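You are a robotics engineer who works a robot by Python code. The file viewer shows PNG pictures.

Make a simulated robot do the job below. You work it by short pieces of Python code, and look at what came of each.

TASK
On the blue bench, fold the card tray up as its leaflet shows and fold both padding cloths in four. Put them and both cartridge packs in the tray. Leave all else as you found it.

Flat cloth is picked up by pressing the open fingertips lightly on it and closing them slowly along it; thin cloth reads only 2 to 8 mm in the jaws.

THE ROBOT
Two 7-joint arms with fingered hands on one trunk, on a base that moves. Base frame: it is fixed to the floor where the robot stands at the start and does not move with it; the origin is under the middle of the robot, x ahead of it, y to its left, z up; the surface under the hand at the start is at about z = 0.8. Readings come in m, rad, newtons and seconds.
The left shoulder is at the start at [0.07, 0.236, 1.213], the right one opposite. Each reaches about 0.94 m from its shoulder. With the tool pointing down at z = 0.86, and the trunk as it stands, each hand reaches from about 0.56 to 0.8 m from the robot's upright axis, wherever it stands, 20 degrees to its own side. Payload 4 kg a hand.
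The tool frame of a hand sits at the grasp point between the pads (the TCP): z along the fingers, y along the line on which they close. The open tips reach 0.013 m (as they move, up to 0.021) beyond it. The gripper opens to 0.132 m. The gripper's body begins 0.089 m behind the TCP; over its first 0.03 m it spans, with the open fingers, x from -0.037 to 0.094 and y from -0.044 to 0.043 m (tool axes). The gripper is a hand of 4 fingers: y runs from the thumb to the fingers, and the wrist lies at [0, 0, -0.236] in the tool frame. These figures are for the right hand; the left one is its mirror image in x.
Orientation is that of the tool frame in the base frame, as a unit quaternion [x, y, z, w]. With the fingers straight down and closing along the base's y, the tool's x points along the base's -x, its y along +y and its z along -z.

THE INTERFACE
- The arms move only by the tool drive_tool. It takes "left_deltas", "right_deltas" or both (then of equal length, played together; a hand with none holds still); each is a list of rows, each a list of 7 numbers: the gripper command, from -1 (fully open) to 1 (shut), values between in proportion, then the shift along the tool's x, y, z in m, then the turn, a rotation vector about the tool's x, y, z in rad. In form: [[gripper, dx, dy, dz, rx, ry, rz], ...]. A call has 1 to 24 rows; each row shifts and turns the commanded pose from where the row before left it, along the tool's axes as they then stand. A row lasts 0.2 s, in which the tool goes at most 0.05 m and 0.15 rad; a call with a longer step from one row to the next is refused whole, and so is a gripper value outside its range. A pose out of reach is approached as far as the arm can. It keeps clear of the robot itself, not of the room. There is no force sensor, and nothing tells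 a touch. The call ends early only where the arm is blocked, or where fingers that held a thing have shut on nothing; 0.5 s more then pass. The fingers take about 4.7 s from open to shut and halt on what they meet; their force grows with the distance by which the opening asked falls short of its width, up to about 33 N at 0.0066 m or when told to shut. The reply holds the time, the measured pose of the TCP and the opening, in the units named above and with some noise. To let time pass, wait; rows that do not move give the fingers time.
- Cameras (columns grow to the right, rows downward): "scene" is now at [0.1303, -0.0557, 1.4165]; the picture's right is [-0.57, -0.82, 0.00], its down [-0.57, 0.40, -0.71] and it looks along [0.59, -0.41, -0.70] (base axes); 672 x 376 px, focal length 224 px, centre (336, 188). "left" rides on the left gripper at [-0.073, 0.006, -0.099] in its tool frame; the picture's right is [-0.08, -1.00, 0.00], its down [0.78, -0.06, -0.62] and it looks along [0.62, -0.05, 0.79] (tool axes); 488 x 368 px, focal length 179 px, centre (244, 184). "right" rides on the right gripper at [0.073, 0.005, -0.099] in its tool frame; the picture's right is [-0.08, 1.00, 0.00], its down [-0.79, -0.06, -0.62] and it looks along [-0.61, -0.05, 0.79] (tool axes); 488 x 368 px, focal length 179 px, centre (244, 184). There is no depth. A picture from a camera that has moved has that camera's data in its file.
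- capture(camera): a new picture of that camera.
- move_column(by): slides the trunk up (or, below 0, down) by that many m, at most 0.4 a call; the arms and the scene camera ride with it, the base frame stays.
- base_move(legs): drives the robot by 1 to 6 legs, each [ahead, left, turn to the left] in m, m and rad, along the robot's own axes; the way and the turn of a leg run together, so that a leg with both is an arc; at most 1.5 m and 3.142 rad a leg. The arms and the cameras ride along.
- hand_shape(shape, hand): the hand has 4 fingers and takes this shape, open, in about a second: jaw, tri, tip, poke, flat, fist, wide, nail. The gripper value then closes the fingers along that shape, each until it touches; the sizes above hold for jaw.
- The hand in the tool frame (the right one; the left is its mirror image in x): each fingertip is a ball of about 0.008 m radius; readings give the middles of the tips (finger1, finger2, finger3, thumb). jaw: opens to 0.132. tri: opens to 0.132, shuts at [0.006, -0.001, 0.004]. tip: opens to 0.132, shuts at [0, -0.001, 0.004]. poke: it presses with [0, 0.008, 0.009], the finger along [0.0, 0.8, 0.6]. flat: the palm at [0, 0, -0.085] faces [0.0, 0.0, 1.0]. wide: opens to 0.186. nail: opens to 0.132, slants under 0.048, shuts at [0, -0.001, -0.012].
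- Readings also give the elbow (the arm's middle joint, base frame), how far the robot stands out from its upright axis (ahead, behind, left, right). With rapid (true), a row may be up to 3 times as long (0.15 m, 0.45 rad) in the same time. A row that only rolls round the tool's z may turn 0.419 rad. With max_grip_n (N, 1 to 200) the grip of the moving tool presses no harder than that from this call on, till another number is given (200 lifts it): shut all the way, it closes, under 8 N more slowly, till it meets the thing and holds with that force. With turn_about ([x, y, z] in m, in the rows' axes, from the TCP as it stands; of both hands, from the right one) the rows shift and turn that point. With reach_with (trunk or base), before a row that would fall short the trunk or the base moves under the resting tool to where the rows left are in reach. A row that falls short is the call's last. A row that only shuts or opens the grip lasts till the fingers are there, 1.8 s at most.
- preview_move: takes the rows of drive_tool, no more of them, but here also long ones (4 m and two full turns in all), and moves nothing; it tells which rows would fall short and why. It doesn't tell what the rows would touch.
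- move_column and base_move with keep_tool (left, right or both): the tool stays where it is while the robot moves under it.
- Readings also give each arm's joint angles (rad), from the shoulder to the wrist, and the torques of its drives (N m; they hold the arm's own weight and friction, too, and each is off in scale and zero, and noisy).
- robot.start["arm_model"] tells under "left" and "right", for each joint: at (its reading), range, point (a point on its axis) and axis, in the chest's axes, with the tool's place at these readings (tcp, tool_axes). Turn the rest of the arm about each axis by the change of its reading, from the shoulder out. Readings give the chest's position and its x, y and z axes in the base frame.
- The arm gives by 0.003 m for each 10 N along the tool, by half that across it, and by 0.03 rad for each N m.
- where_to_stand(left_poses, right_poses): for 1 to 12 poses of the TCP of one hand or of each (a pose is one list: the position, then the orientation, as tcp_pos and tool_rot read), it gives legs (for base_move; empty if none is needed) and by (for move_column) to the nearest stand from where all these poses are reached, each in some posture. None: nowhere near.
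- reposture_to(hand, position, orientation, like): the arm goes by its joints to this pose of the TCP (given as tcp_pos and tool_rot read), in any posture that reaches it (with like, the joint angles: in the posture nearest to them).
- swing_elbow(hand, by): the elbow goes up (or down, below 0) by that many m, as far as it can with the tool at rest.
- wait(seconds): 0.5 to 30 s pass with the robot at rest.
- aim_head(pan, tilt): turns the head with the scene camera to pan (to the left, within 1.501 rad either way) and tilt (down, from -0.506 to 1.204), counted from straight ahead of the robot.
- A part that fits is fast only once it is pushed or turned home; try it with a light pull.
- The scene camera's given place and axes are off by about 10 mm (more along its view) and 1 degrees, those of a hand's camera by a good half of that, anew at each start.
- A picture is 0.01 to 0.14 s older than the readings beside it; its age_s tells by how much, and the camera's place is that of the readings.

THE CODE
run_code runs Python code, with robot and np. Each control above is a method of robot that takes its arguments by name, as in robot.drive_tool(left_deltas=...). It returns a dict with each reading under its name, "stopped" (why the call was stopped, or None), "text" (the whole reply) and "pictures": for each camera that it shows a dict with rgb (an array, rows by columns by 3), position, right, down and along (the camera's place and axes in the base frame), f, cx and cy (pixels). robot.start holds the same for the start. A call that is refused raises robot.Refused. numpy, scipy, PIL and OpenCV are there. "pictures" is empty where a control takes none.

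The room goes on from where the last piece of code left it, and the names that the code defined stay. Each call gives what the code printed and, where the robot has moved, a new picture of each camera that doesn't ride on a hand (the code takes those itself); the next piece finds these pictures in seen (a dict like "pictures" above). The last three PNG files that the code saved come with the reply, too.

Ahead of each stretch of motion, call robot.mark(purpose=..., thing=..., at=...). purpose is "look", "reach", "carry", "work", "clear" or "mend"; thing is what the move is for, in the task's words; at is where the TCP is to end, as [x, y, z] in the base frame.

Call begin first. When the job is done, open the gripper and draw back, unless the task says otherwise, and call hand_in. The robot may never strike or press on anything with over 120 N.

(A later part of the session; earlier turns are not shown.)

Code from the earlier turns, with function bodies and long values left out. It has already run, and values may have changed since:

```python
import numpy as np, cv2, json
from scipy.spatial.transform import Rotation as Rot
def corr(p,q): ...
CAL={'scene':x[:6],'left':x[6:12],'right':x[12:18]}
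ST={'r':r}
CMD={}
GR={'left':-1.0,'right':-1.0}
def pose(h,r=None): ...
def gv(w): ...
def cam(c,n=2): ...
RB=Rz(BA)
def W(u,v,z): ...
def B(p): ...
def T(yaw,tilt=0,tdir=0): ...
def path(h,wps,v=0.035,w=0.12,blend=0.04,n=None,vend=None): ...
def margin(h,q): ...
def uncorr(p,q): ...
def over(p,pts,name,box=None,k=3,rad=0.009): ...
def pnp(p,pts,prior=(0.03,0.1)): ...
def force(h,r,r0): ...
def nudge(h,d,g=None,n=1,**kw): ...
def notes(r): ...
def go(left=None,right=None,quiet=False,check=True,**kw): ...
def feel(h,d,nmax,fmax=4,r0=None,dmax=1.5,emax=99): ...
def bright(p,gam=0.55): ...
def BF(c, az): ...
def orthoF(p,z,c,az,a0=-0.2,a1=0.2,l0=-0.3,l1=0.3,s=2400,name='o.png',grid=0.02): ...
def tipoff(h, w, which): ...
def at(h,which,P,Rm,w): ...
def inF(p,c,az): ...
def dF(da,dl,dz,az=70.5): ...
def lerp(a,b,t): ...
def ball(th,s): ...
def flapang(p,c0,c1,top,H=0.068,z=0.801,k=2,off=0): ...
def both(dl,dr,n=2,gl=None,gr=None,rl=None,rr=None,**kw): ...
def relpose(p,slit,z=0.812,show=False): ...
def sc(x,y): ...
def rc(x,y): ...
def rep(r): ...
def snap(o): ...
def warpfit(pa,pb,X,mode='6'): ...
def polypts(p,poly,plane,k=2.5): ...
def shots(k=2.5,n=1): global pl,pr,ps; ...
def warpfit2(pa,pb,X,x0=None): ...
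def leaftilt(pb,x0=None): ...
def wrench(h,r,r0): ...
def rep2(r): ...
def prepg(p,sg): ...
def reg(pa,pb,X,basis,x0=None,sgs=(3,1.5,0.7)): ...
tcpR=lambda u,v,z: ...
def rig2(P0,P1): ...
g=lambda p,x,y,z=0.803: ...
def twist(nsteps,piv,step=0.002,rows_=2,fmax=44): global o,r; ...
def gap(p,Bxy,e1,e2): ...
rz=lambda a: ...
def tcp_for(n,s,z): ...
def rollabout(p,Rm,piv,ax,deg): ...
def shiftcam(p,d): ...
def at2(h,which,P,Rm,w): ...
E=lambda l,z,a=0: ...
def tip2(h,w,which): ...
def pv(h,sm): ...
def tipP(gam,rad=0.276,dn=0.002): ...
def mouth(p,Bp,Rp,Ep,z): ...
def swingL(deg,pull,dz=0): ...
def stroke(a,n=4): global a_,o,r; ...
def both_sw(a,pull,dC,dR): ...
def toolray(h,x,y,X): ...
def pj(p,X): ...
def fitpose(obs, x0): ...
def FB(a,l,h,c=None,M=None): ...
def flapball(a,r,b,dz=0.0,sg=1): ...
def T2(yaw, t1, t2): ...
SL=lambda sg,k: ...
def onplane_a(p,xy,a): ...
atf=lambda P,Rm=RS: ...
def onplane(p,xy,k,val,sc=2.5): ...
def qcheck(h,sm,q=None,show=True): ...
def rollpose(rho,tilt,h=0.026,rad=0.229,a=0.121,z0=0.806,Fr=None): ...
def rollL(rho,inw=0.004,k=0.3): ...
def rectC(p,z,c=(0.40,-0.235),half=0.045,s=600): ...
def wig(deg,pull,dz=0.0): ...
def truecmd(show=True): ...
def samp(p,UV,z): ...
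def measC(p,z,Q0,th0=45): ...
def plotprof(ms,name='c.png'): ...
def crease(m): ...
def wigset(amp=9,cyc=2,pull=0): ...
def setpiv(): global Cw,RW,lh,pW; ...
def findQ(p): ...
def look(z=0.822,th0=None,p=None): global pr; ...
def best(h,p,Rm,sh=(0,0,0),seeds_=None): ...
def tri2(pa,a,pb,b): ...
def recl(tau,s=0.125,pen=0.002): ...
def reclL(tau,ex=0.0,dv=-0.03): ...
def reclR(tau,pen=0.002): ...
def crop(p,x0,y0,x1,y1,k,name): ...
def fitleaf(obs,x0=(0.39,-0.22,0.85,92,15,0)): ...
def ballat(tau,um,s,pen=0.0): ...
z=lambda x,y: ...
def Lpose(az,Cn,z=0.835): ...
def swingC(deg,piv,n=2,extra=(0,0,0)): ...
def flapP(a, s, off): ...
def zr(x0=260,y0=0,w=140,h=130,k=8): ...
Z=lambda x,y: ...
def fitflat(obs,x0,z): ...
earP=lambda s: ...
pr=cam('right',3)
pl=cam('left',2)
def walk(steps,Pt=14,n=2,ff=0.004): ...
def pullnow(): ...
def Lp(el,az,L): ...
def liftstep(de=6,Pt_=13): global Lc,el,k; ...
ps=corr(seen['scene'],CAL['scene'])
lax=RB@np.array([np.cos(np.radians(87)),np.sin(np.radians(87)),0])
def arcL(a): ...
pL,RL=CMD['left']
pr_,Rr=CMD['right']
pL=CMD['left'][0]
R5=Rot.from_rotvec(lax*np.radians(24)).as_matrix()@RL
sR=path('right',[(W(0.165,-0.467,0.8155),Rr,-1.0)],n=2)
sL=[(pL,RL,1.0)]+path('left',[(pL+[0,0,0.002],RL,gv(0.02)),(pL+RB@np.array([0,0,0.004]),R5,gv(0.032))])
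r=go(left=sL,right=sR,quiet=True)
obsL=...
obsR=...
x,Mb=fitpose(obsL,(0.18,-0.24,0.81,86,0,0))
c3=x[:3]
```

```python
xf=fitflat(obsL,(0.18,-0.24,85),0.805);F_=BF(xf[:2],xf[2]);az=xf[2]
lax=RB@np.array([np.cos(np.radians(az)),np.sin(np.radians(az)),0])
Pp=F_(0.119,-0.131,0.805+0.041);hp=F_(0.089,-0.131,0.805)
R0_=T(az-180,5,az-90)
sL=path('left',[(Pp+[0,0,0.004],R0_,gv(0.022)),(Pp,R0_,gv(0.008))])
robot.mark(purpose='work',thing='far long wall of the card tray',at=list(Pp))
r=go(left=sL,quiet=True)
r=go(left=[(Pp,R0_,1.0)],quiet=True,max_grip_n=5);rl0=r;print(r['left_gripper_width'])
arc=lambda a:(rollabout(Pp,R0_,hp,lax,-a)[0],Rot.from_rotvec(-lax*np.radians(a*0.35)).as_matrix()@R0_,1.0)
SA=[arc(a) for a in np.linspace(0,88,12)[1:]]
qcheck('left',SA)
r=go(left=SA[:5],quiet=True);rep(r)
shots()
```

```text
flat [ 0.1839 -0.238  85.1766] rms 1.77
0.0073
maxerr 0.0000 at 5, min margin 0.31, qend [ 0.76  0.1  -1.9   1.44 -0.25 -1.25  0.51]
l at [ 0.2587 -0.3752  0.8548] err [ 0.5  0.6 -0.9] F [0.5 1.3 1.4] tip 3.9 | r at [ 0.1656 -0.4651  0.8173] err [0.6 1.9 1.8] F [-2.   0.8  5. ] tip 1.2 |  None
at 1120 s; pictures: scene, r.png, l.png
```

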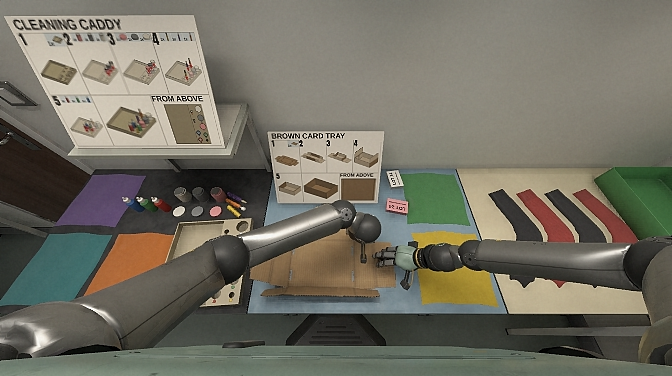

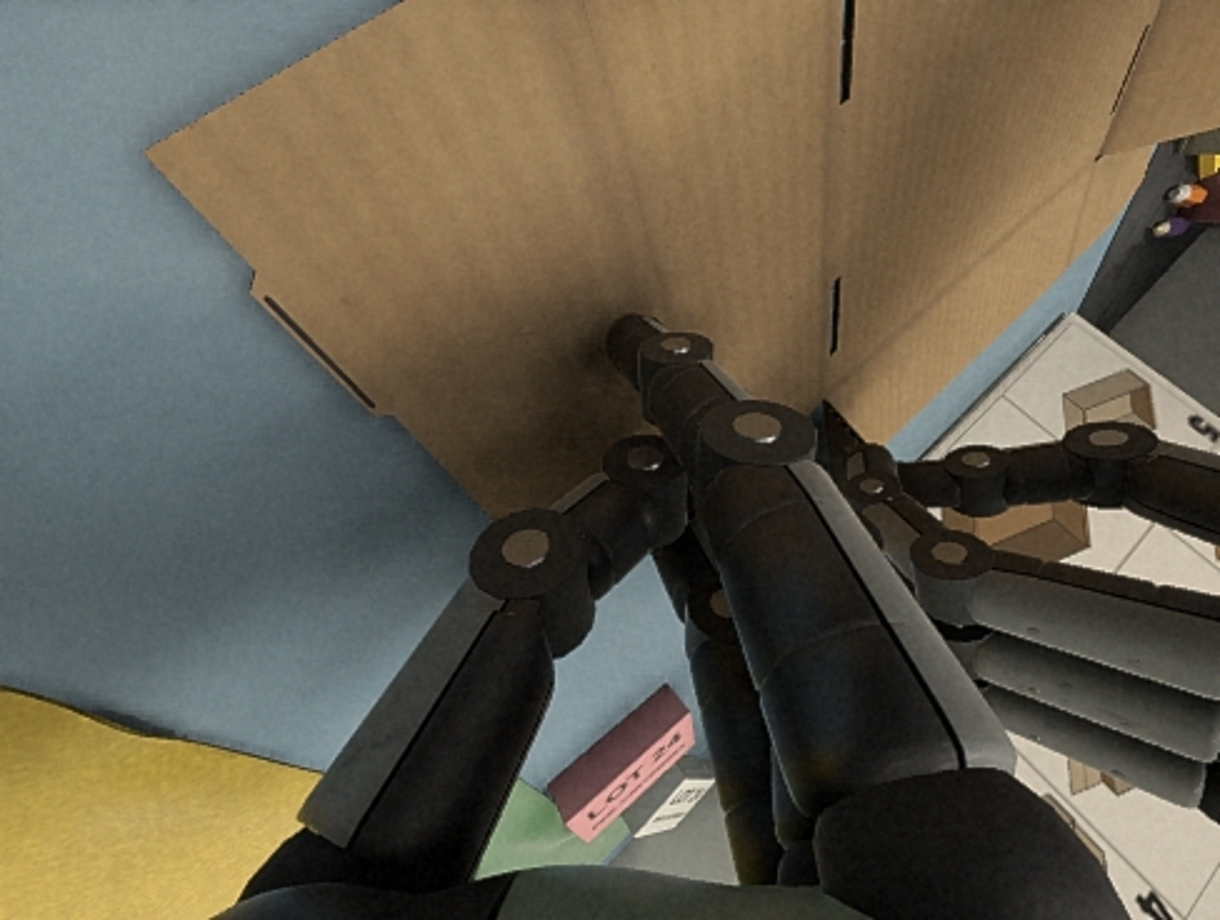

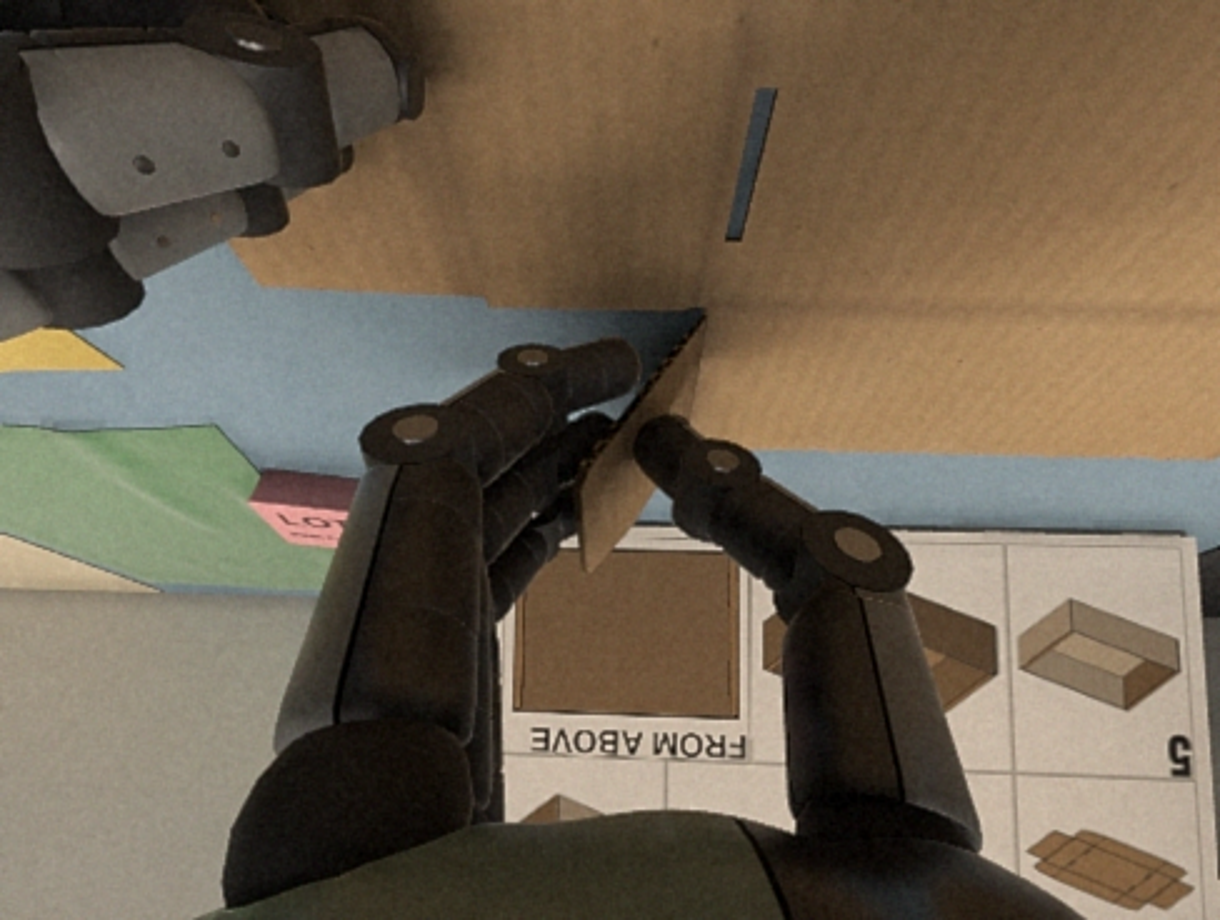

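```python
obsL=[(pl,2.5,(734,240),SL(-1,0)),(pl,2.5,(767,89),SL(-1,1)),(pl,2.5,(704,310),(0.0875,-0.112,0))]
obsR=[(pr,2.5,(833,353),SL(-1,0)),(pr,2.5,(837,279),SL(-1,1)),(pr,2.5,(845,102),SL(-1,2)),(pr,2.5,(1112,114),SL(1,0)),(pr,2.5,(1148,26),SL(1,1))]
fitflat(obsL,(0.18,-0.24,90),0.806);xf=fitflat(obsR,(0.18,-0.24,90),0.806)
F_=BF((0.168,-0.238),89.0)
RSC=T(-1,35,179)
pre=at('left','f2',F_(0.185,0.02,0.835),RSC,0.09)
pL,RL=CMD['left']
sL=path('left',[(pL+[0,0,0.012],RL,gv(0.03)),(pL+RB@np.array([0.0,0.01,0.06]),RL,gv(0.05)),(pre[0]+RB@np.array([0,-0.03,0.06]),T(-20,25,170),gv(0.085)),pre],v=0.035,w=0.13)
print(len(sL),np.round(B(pre[0]),3));qcheck('left',sL)
robot.mark(purpose='reach',thing='far long wall of the card tray',at=list(pre[0]))
r=go(left=sL,quiet=True,max_grip_n=200);rl0=r;rep(r)
shots()
ps=cam('scene',1);crop(ps,240,200,420,320,6,'z2.png')
```

```text
flat [ 0.1677 -0.2381 88.9413] rms 2.22
flat [ 0.169  -0.2431 86.3811] rms 1.3
26 [ 0.313 -0.221  0.869]
maxerr 0.0078 at 25, min margin 0.04, qend [ 0.88 -0.24 -0.03  0.18  0.   -1.65  0.23]
Traceback (most recent call last):
  File "code289", line 11, in <module>
    r=go(left=sL,quiet=True,max_grip_n=200);rl0=r;rep(r)
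  File "code30", line 9, in go
    raise RuntimeError('preview: '+pv['text'])
RuntimeError: preview: left hand would fall short: row 21, 22, 23, 24 (row 21: the arm would meet the robot's body; short by 0.014 m and 0.087 rad; the last pose is in reach with the trunk moved by -0.05 m; with reach_with the robot looks for a place from which the rows are in reach)
left fingertips at the last pose, as now bent (base frame): [[0.504, -0.084, 0.862], [0.51, -0.061, 0.859], [0.514, -0.039, 0.859], [0.495, -0.059, 0.873]]
at 1120 s; pictures: scene
```

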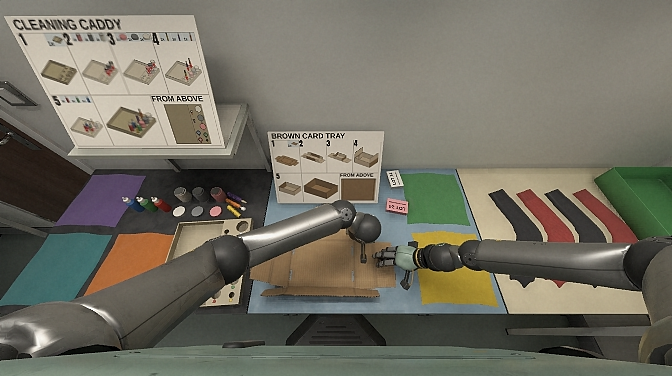

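```python
RSC=T2(-1,-27,10)
print(np.round(RB.T@RSC,2))
pre=at('left','f2',F_(0.182,0.04,0.835),RSC,0.085)
sL=path('left',[(pL+[0,0,0.012],RL,gv(0.03)),(pL+RB@np.array([0.0,0.01,0.06]),RL,gv(0.05)),(pre[0]+RB@np.array([0,-0.03,0.05]),T2(-20,-18,8),gv(0.08)),pre],v=0.035,w=0.13)
print(len(sL),np.round(B(pre[0]),3));qcheck('left',sL)
low=at('left','f2',F_(0.175,0.04,0.815),RSC,0.085);qcheck('left',sL+[low])
print(pv('left',sL+[low]))
```

```text
[[-0.02  0.89 -0.45]
 [ 0.99 -0.06 -0.16]
 [-0.17 -0.45 -0.88]]
25 [ 0.308 -0.198  0.862]
maxerr 0.0002 at 5, min margin 0.08, qend [ 0.61 -0.17  0.21  0.66 -0.6  -1.76  0.59]
maxerr 0.0002 at 5, min margin 0.08, qend [ 0.61 -0.16  0.17  0.59 -0.57 -1.69  0.57]
every row is in reach
at 1120 s; pictures: scene
```

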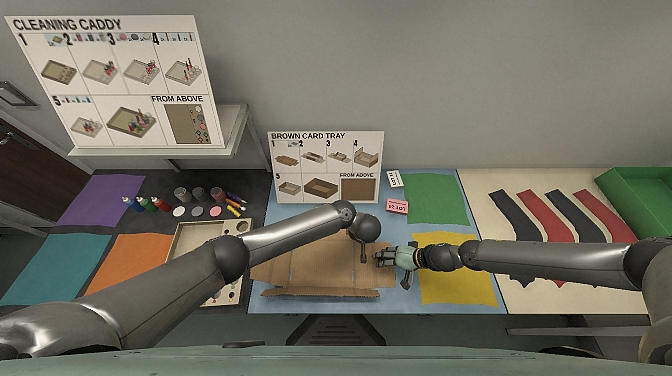

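```python
robot.mark(purpose='reach',thing='far long wall of the card tray',at=list(pre[0]))
r=go(left=sL,quiet=True,max_grip_n=200);rl0=r;rep(r)
shots()
ps=cam('scene',1);crop(ps,240,200,420,320,6,'z2.png')
```

```text
l at [ 0.3085 -0.1979  0.8617] err [ 0.5 -0.3 -0.5] F [0. 0. 0.] tip 0.0 | r at [ 0.1663 -0.4651  0.8169] err [1.3 1.9 1.4] F [-1.1 -0.1  5.1] tip 3.8 |  None
at 1129 s; pictures: scene, r.png, l.png, z2.png
```

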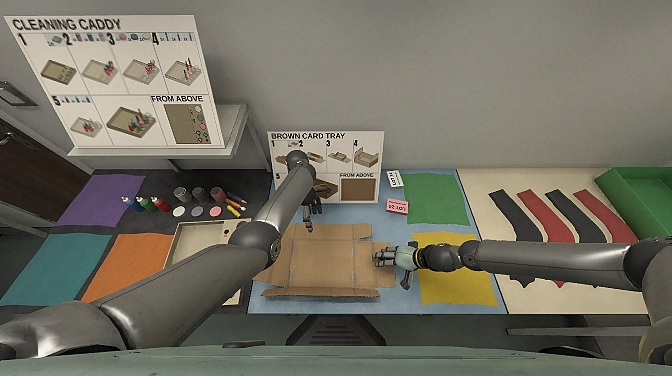

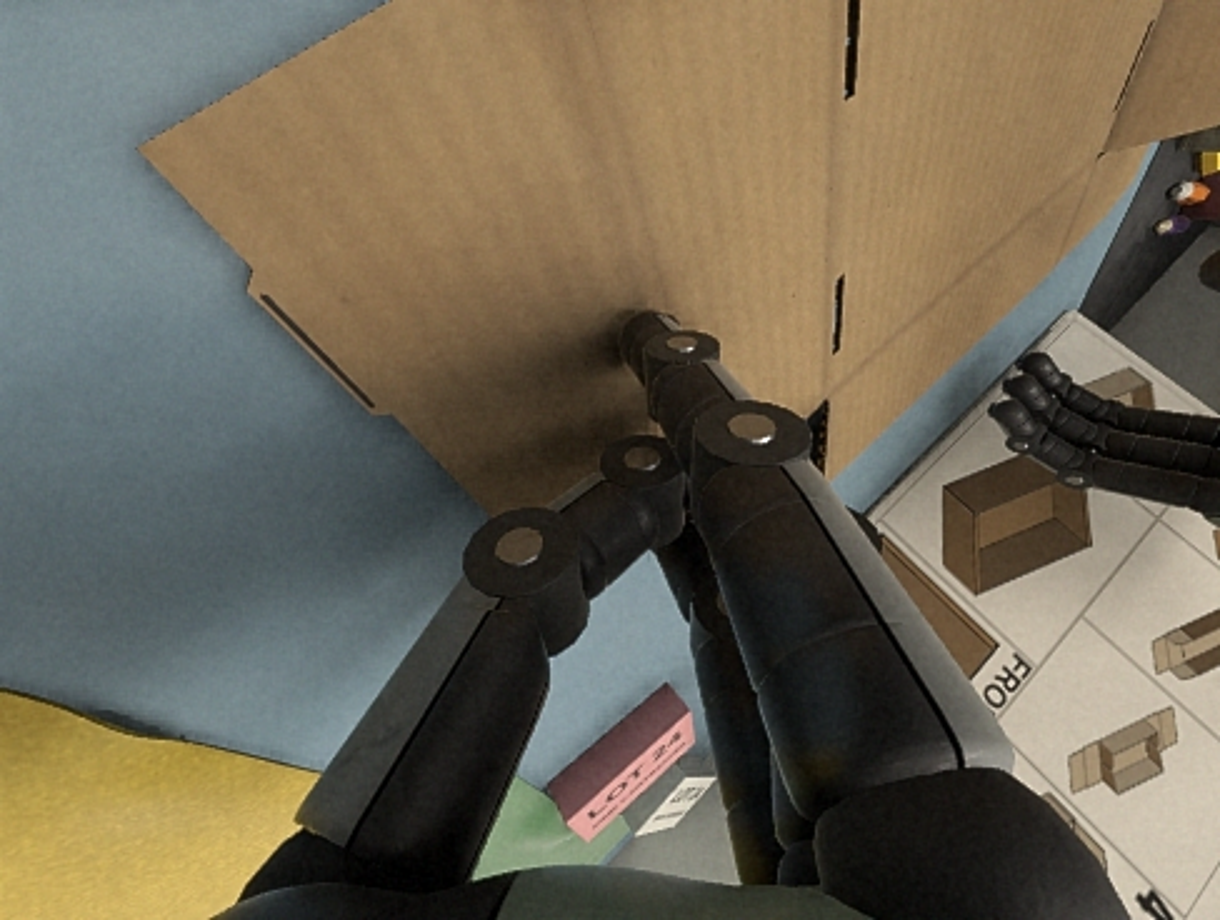

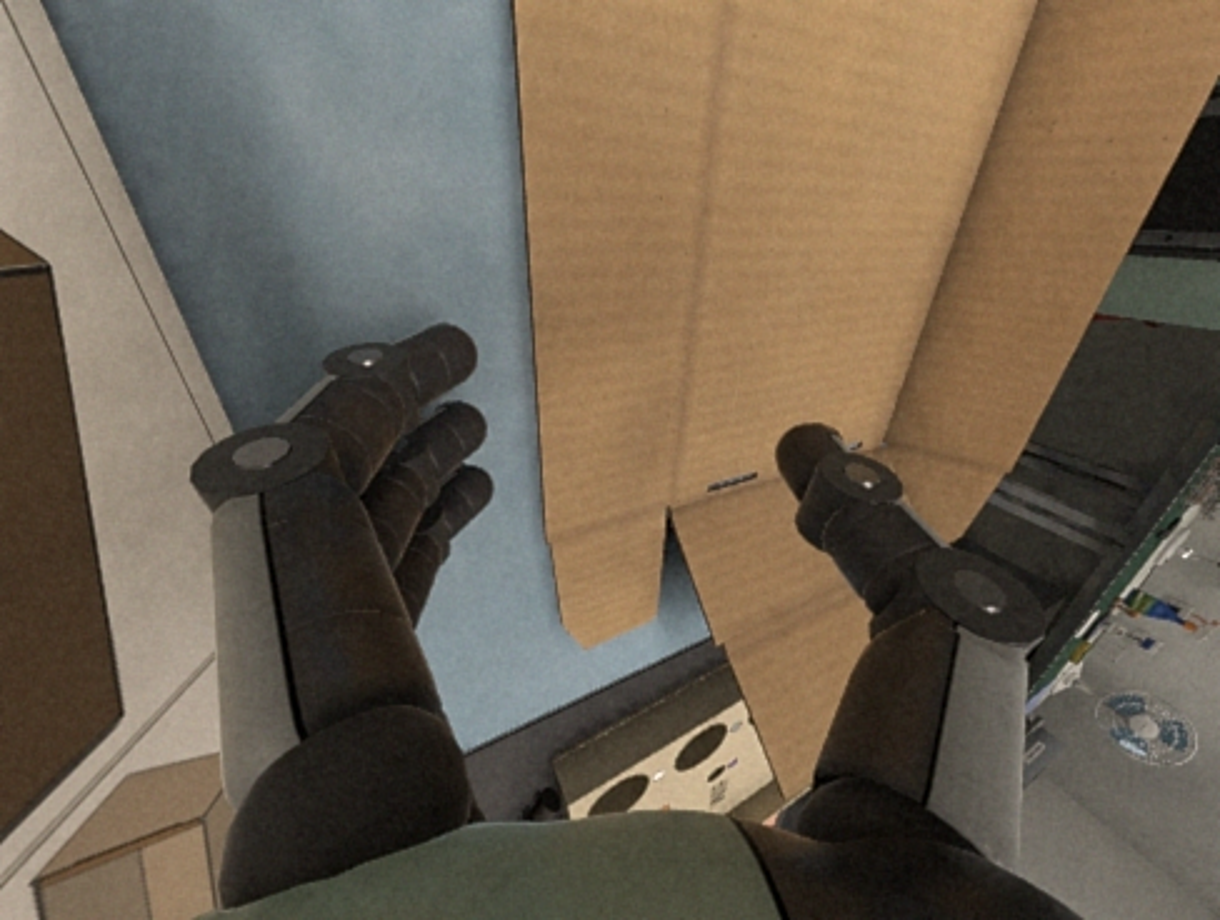

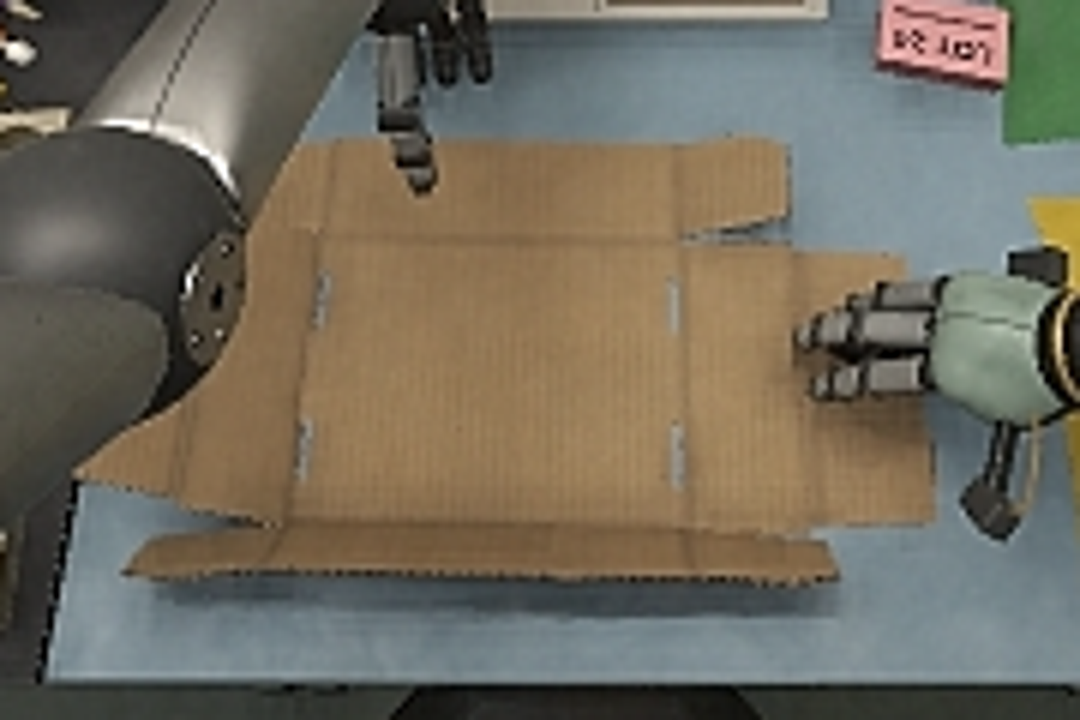

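```python
Z=lambda x,y,k=6,x0=240,y0=200:(x0*k+x,y0*k+y)
so=[(ps,6,Z(326,273),SL(1,0)),(ps,6,Z(319,327),SL(1,1)),(ps,6,Z(307,422),SL(1,2)),(ps,6,Z(299,483),SL(1,3)),(ps,6,Z(672,277),SL(-1,0)),(ps,6,Z(674,331),SL(-1,1)),(ps,6,Z(677,423),SL(-1,2)),(ps,6,Z(679,488),SL(-1,3))]
xf=fitflat(so,(0.17,-0.24,89),0.806);fitpose(so,(0.17,-0.24,0.806,89,0,0));F_=BF(xf[:2],xf[2])
for ang in (40,50,60,70):
    t=np.radians(ang);print(ang,np.round(pj(ps,F_(-0.089-0.066*np.cos(t),0,0.806+0.066*np.sin(t)))*6-[1440,1200]),np.round(pj(pl,F_(-0.089-0.066*np.cos(t),0.109,0.806+0.066*np.sin(t)))*2.5),
      'ear',np.round(pj(ps,F_(0.12,-0.109-0.075*np.cos(t),0.806+0.075*np.sin(t)))*6-[1440,1200]),'flap',np.round(pj(ps,F_(-0.081,0.114+0.146*np.cos(t),0.806+0.146*np.sin(t)))*6-[1440,1200]))
print('far edge by left cam',g(pl,522,150,0.807),g(pl,544,520,0.807),' slots',g(pl,707,490,0.807),g(pl,757,476,0.807), B(F_(0.0605,0.109,0.807)))
```

```text
flat [ 0.1624 -0.2377 89.3955] rms 0.41
[ 0.1601 -0.2375  0.8149 88.6779 -3.2742 -3.0504] rms 0.31
40 [477. 628.] [1013.  450.] ear [767. 161.] flap [ 37. 484.]
50 [477. 609.] [1021.  458.] ear [753. 154.] flap [ 60. 477.]
60 [477. 587.] [1025.  466.] ear [737. 149.] flap [ 93. 472.]
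70 [478. 564.] [1026.  474.] ear [718. 145.] flap [133. 468.]
far edge by left cam [ 0.3157 -0.2725  0.807 ] [ 0.3181 -0.142   0.807 ]  slots [ 0.2308 -0.1322  0.807 ] [ 0.1971 -0.1316  0.807 ] [ 0.224  -0.1294  0.807 ]
at 1129 s; pictures: none, as the robot has not moved
```

```python
Rr=CMD['right'][1]
sR=path('right',[atf(W(0.20,-0.465,0.835),Rr),atf(W(0.30,-0.465,0.828),Rr),atf(W(0.308,-0.45,0.816),Rr),atf(W(0.308,-0.418,0.815),Rr),atf(W(0.306,-0.395,0.868),Rr)],v=0.022,blend=0.015)
low=at('left','f2',F_(0.176,0.04,0.819),RSC,0.085)
sL=path('left',[low],n=6)
print(len(sR));qcheck('right',sR)
robot.mark(purpose='work',thing='card tray, far side lifted to get under its long wall',at=list(sR[-1][0]))
r=go(left=sL,right=sR,quiet=True);rep(r);rl0=r;r00=r
shots()
```

```text
13
maxerr 0.0001 at 0, min margin 0.66, qend [ 0.97  0.81 -1.82  1.61 -0.36 -0.08  0.91]
l at [ 0.2961 -0.1958  0.8461] err [ 0.   0.1 -0.1] F [0.  0.1 0.6] tip 0.0 | r at [ 0.2777 -0.4045  0.8735] err [ 0.6  0.5 -0.2] F [-3.2 -2.6 -0.3] tip 0.7 |  None
at 1132 s; pictures: scene, r.png, l.png
```

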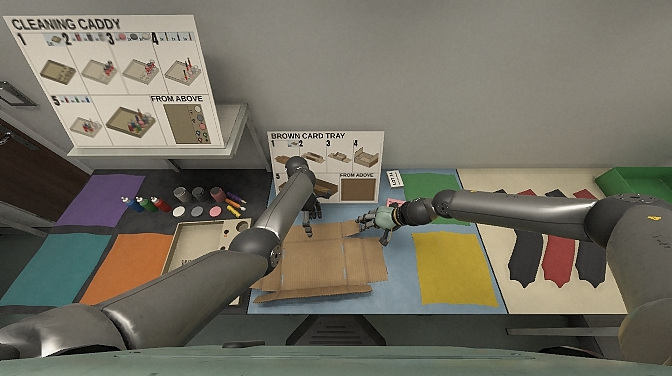

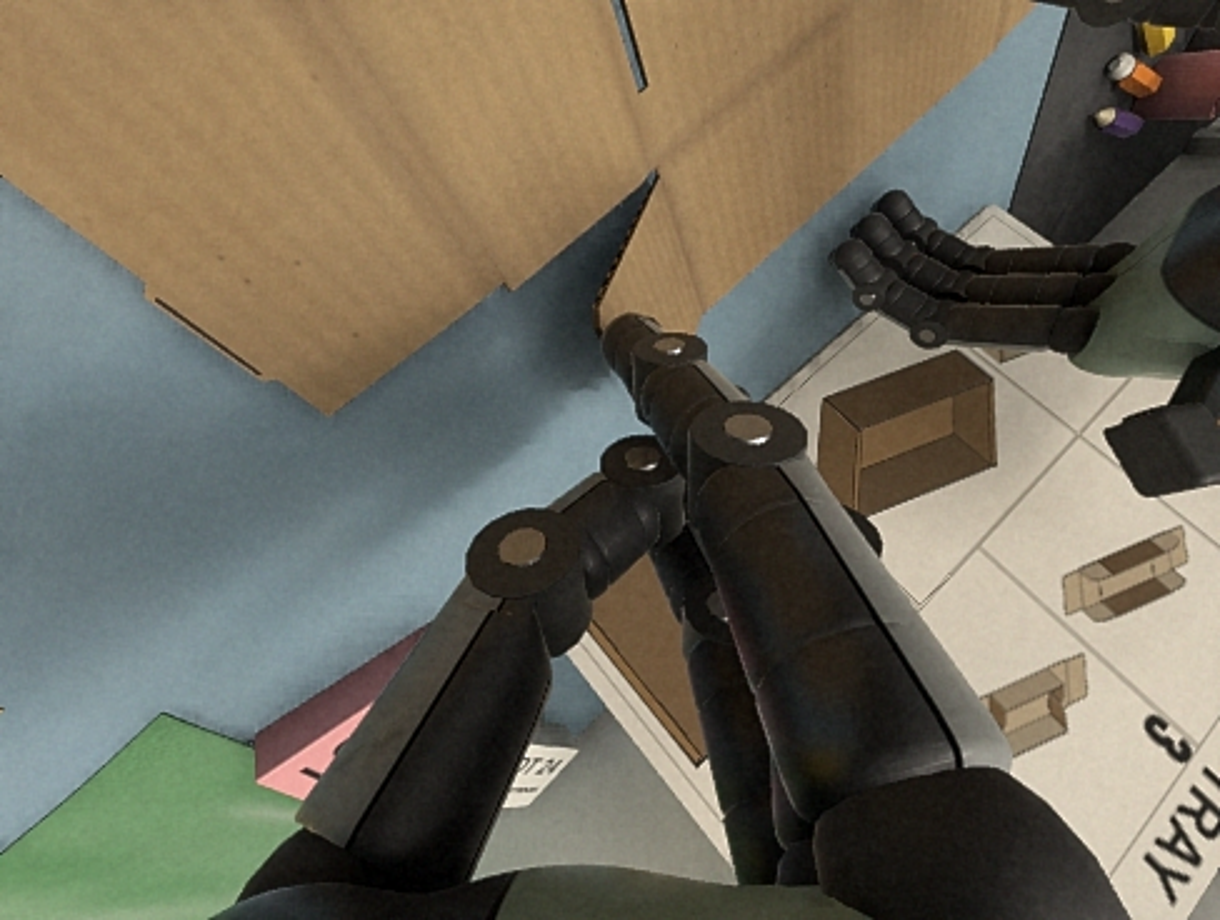

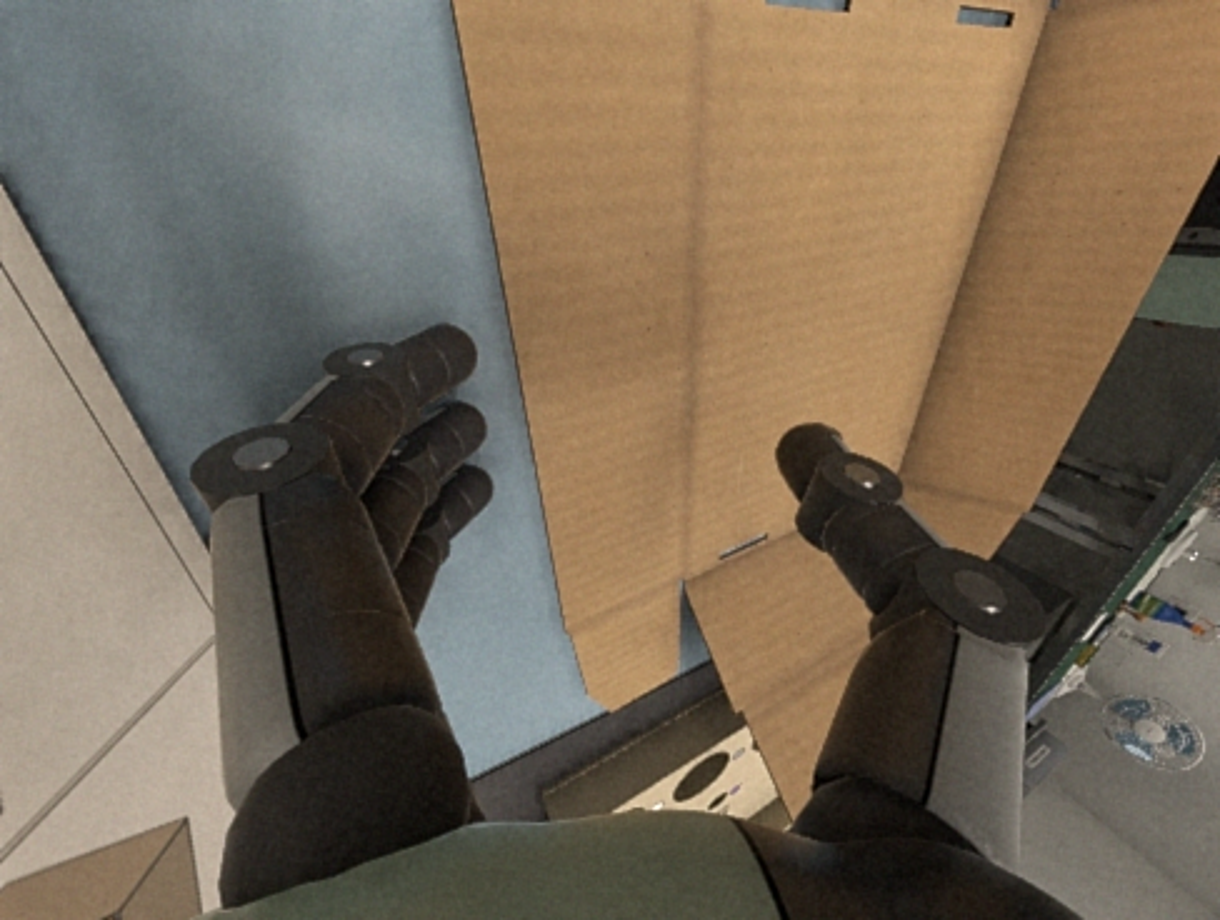

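```python
ps=corr(seen['scene'],CAL['scene'])
obsR=[(pr,2.5,(642,90),SL(-1,0)),(pr,2.5,(657,172),(0.0875,-0.112,0)),(pr,2.5,(330,414),(0.081,-0.26,0)),(pr,2.5,(511,291),(0.0875,-0.184,0))]
xr=fitflat(obsR,(0.16,-0.21,95),0.806)
obsL=[(pl,2.5,(720,557),SL(1,0)),(pl,2.5,(766,538),SL(1,1)),(pl,2.5,(768,2),SL(-1,0)),(pl,2.5,(849,6),SL(-1,1)),(pl,2.5,(958,14),SL(-1,2)),(pl,2.5,(1013,18),SL(-1,3))]
xl=fitflat(obsL,(0.16,-0.21,95),0.806)
F_=BF(xr[:2],xr[2])
for ang in (20,30,40,50):
    t=np.radians(ang);print(ang,[np.round(pj(pr,F_(0.091,-0.109-s*np.cos(t),0.806+s*np.sin(t)))*2.5) for s in (0.06,0.075)])
crop(ps,240,200,420,320,6,'z2.png')
```

```text
flat [ 0.1671 -0.203  91.1402] rms 2.45
flat [ 0.1645 -0.2043 95.1118] rms 1.35
20 [array([592., 280.]), array([568., 311.])]
30 [array([618., 278.]), array([601., 309.])]
40 [array([649., 272.]), array([641., 302.])]
50 [array([682., 261.]), array([685., 290.])]
at 1132 s; pictures: z2.png
```

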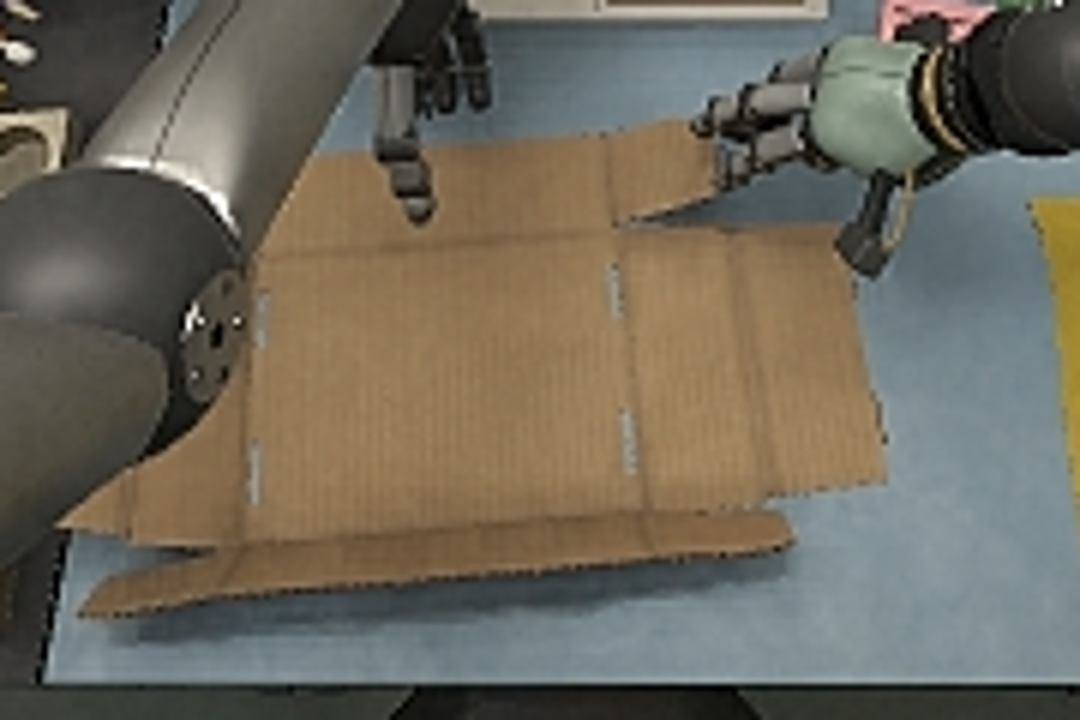

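```python
so=[(ps,6,Z(265,292),SL(1,0)),(ps,6,Z(260,347),SL(1,1)),(ps,6,Z(256,443),SL(1,2)),(ps,6,Z(252,505),SL(1,3)),(ps,6,Z(614,264),SL(-1,0)),(ps,6,Z(618,319),SL(-1,1)),(ps,6,Z(625,410),SL(-1,2)),(ps,6,Z(631,474),SL(-1,3))]
xf=fitflat(so,(0.17,-0.2,95),0.806);F_=BF(xf[:2]+[0.002,0],xf[2]);az=xf[2]
RE=T(az,47,az)
earP=lambda s,dz=0:F_(0.122,-0.109-s*0.866,0.806+s*0.5+dz)
robot.mark(purpose='reach',thing='ear of the card tray, to lift its far side',at=list(earP(0.057)))
ST['r']=robot.hand_shape(shape='jaw',hand='right');GR['right']=-1
sR=path('right',[(earP(0.105,0.008),RE,gv(0.032))])
qcheck('right',sR)
r=go(right=sR,quiet=True);r00=r;rep(r)
shots()
```

```text
flat [ 0.1605 -0.206  94.4682] rms 0.43
maxerr 0.0002 at 5, min margin 0.65, qend [ 1.03  0.63 -1.91  1.18 -0.39  0.55  0.57]
l at [ 0.2962 -0.1959  0.846 ] err [ 0.1  0.  -0.2] F [-0.1  0.2 -0. ] tip 0.0 | r at [ 0.301  -0.3951  0.8663] err [ 1.3  0.7 -0.2] F [0. 0. 0.] tip 0.0 |  None
at 1138 s; pictures: scene, r.png, l.png
```

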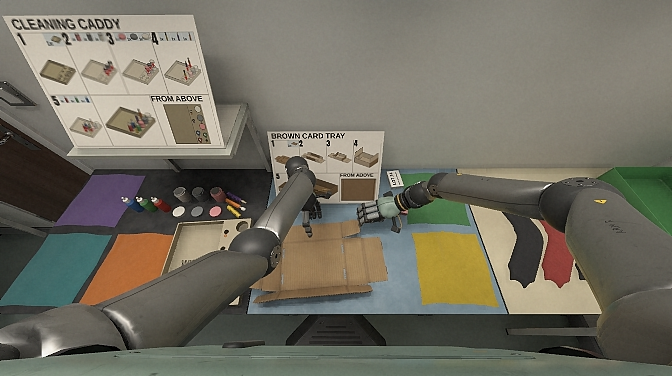

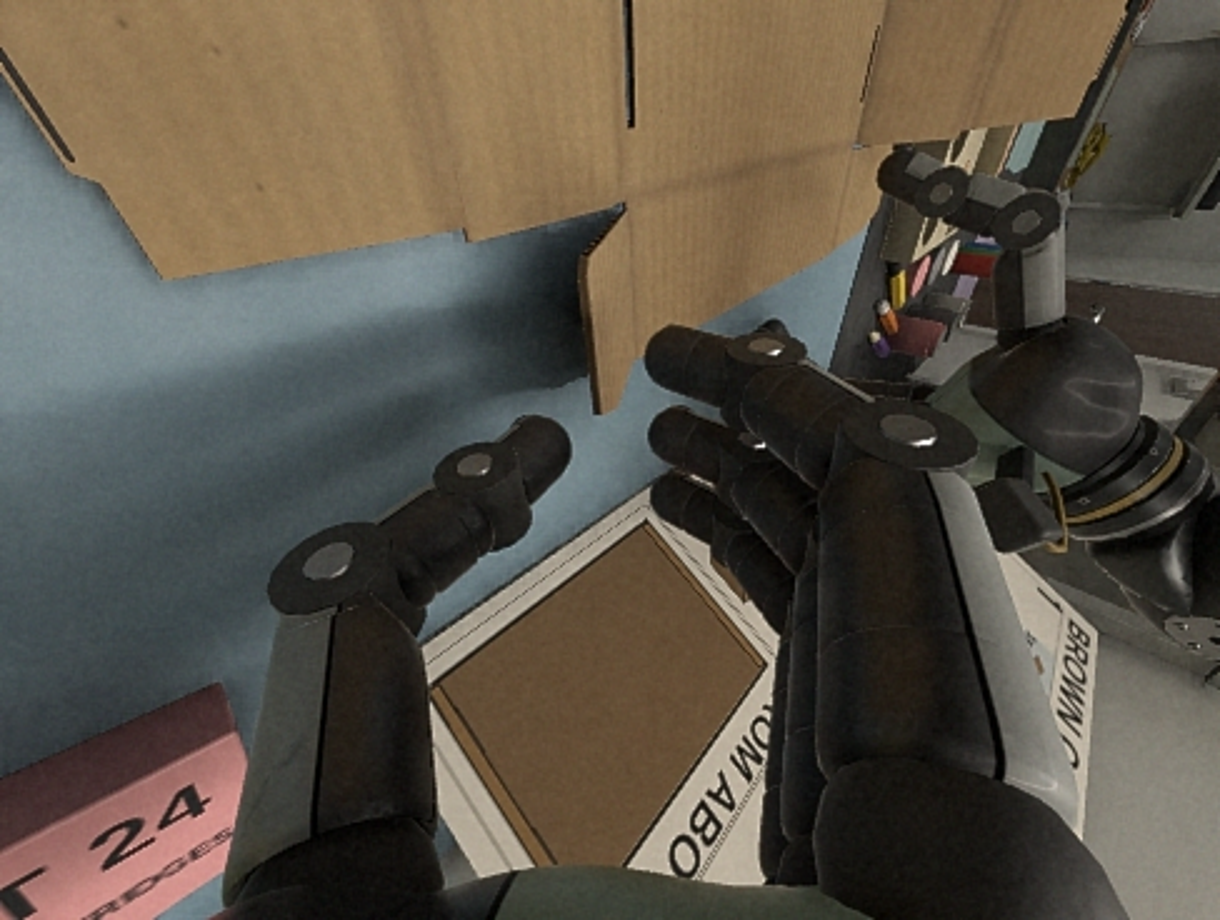

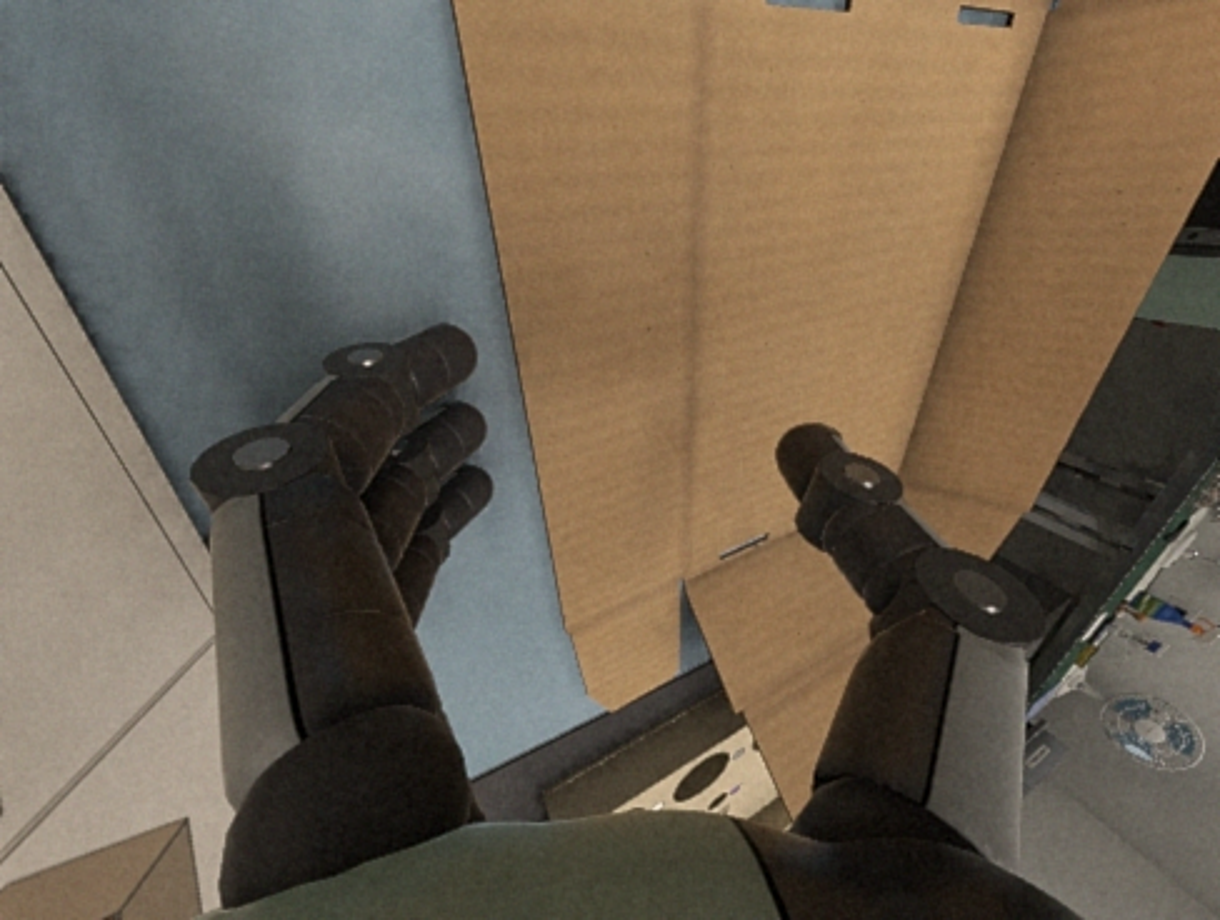

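```python
sR=path('right',[(earP(0.075,0.002),RE,gv(0.026)),(earP(0.056,0.002),RE,gv(0.014)),(earP(0.055,0.003),RE,1.0)],v=0.02,blend=0.005)
r=go(right=sR,quiet=True)
p=CMD['right'][0];RE2=T(90,42,90)
robot.mark(purpose='work',thing='card tray, far side lifted to get under its long wall',at=list(p+RB@np.array([-0.012,-0.022,0.06])))
sR=path('right',[(p+RB@np.array([-0.012,-0.022,0.06]),RE2,1.0)],v=0.018)
r=go(right=sR,quiet=True);rep(r);print(r['right_gripper_width'])
shots()
```

```text
l at [ 0.2963 -0.1956  0.8465] err [0.2 0.3 0.3] F [-0.3  0.6  0.1] tip 0.0 | r at [ 0.2852 -0.3737  0.8966] err [0.9 0.9 0.1] F [-0.1 -1.9  0.6] tip 14.8 |  None
0.0047
at 1142 s; pictures: scene, r.png, l.png
```

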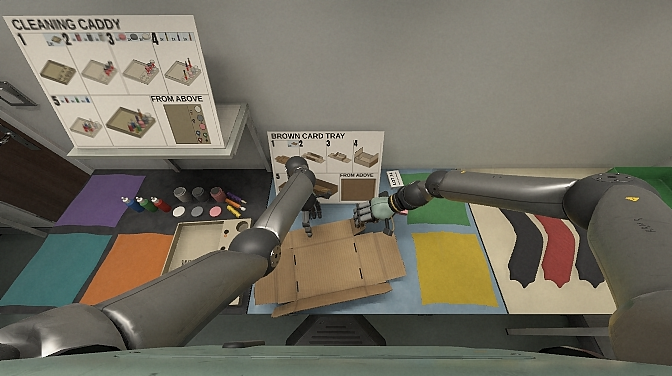

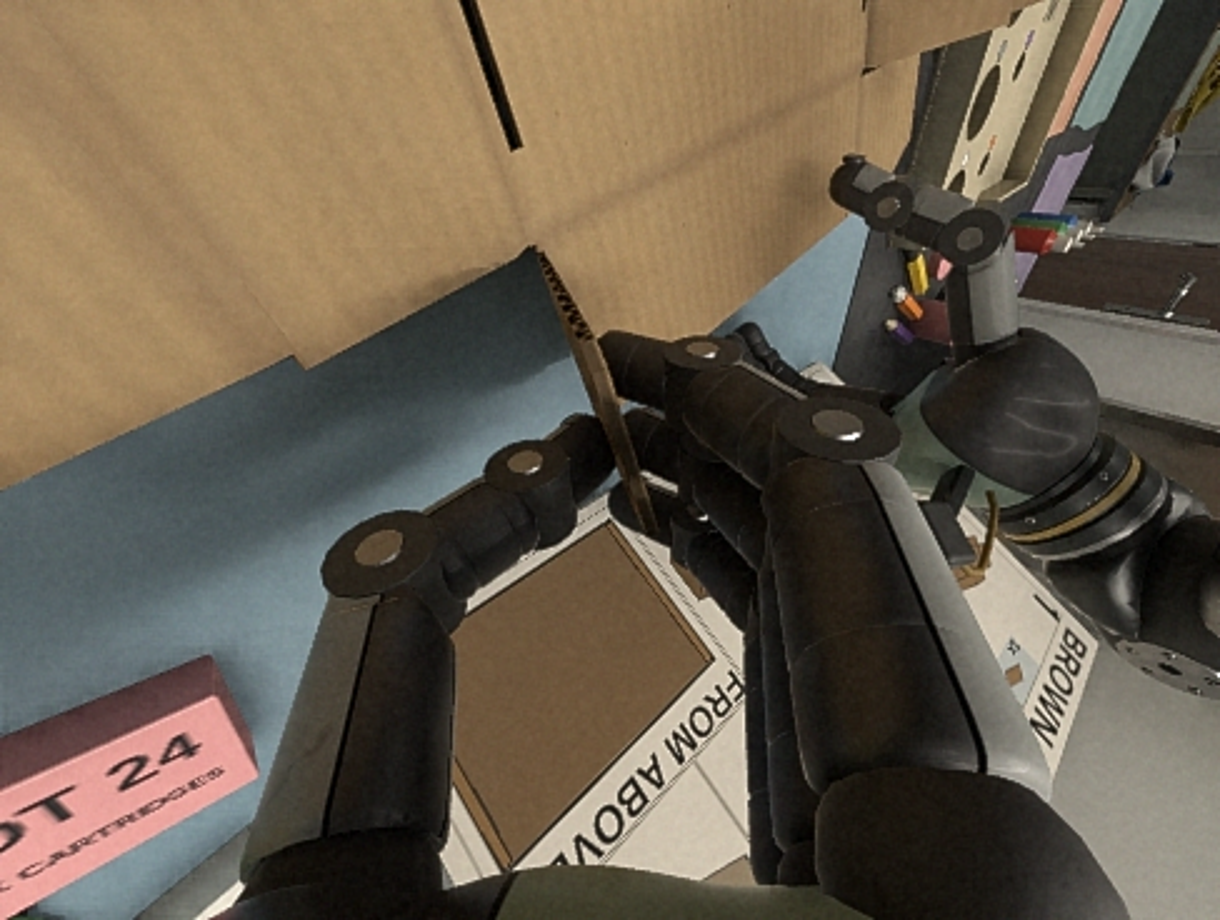

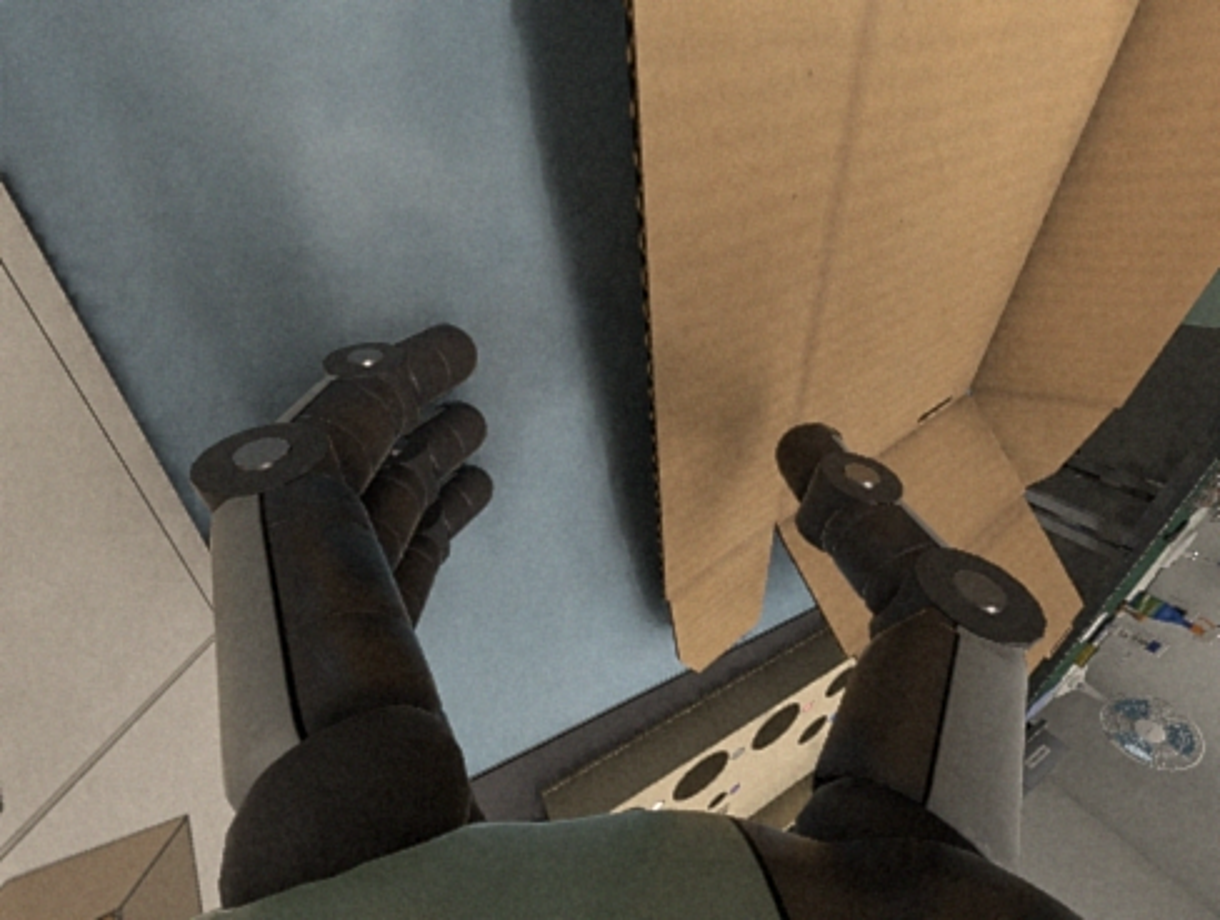

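```python
ps=corr(seen['scene'],CAL['scene'])
obs=[(pr,2.5,(516,150),SL(-1,0)),(pr,2.5,(534,246),(0.0875,-0.112,0)),(pr,2.5,(864,70),(0.0875,0.113,0)),(pl,2.5,(777,524),(0.0875,0.113,0)),(pl,2.5,(920,420),SL(1,2)),(pl,2.5,(951,398),SL(1,3)),(pl,2.5,(667,600),(0.155,0.109,0))]
x,Mb=fitpose(obs,(0.14,-0.24,0.83,103,-8,0));c3=x[:3]
for l in (-0.109,0,0.05,0.109):print(l,np.round(c3+Mb@np.array([0.155,l,0]),3))
p,Rm=pose('left');print(np.round([B(p+Rm@np.array(t)) for t in ST['r']['left_fingertips']],3))
```

```text
[ 0.1421 -0.2577  0.828  99.4258 -7.2518 -3.9206] rms 1.37
-0.109 [ 0.311 -0.338  0.855]
0 [ 0.294 -0.231  0.848]
0.05 [ 0.285 -0.182  0.844]
0.109 [ 0.276 -0.124  0.84 ]
[[ 0.339 -0.222  0.823]
 [ 0.339 -0.198  0.82 ]
 [ 0.338 -0.177  0.816]
 [ 0.249 -0.193  0.867]]
at 1142 s; pictures: none, as the robot has not moved
```

```python
p,Rm=CMD['right']
S=Rot.from_rotvec([0,0,np.radians(-11)]).as_matrix()
sR=path('right',[(p+RB@np.array([0.004,0.002,0.002]),S@Rm,1.0)],n=5)
r=go(right=sR,quiet=True)
pl=cam('left',1);pr=cam('right',1);shots()
```

```text
at 1144 s; pictures: scene, r.png, l.png
```

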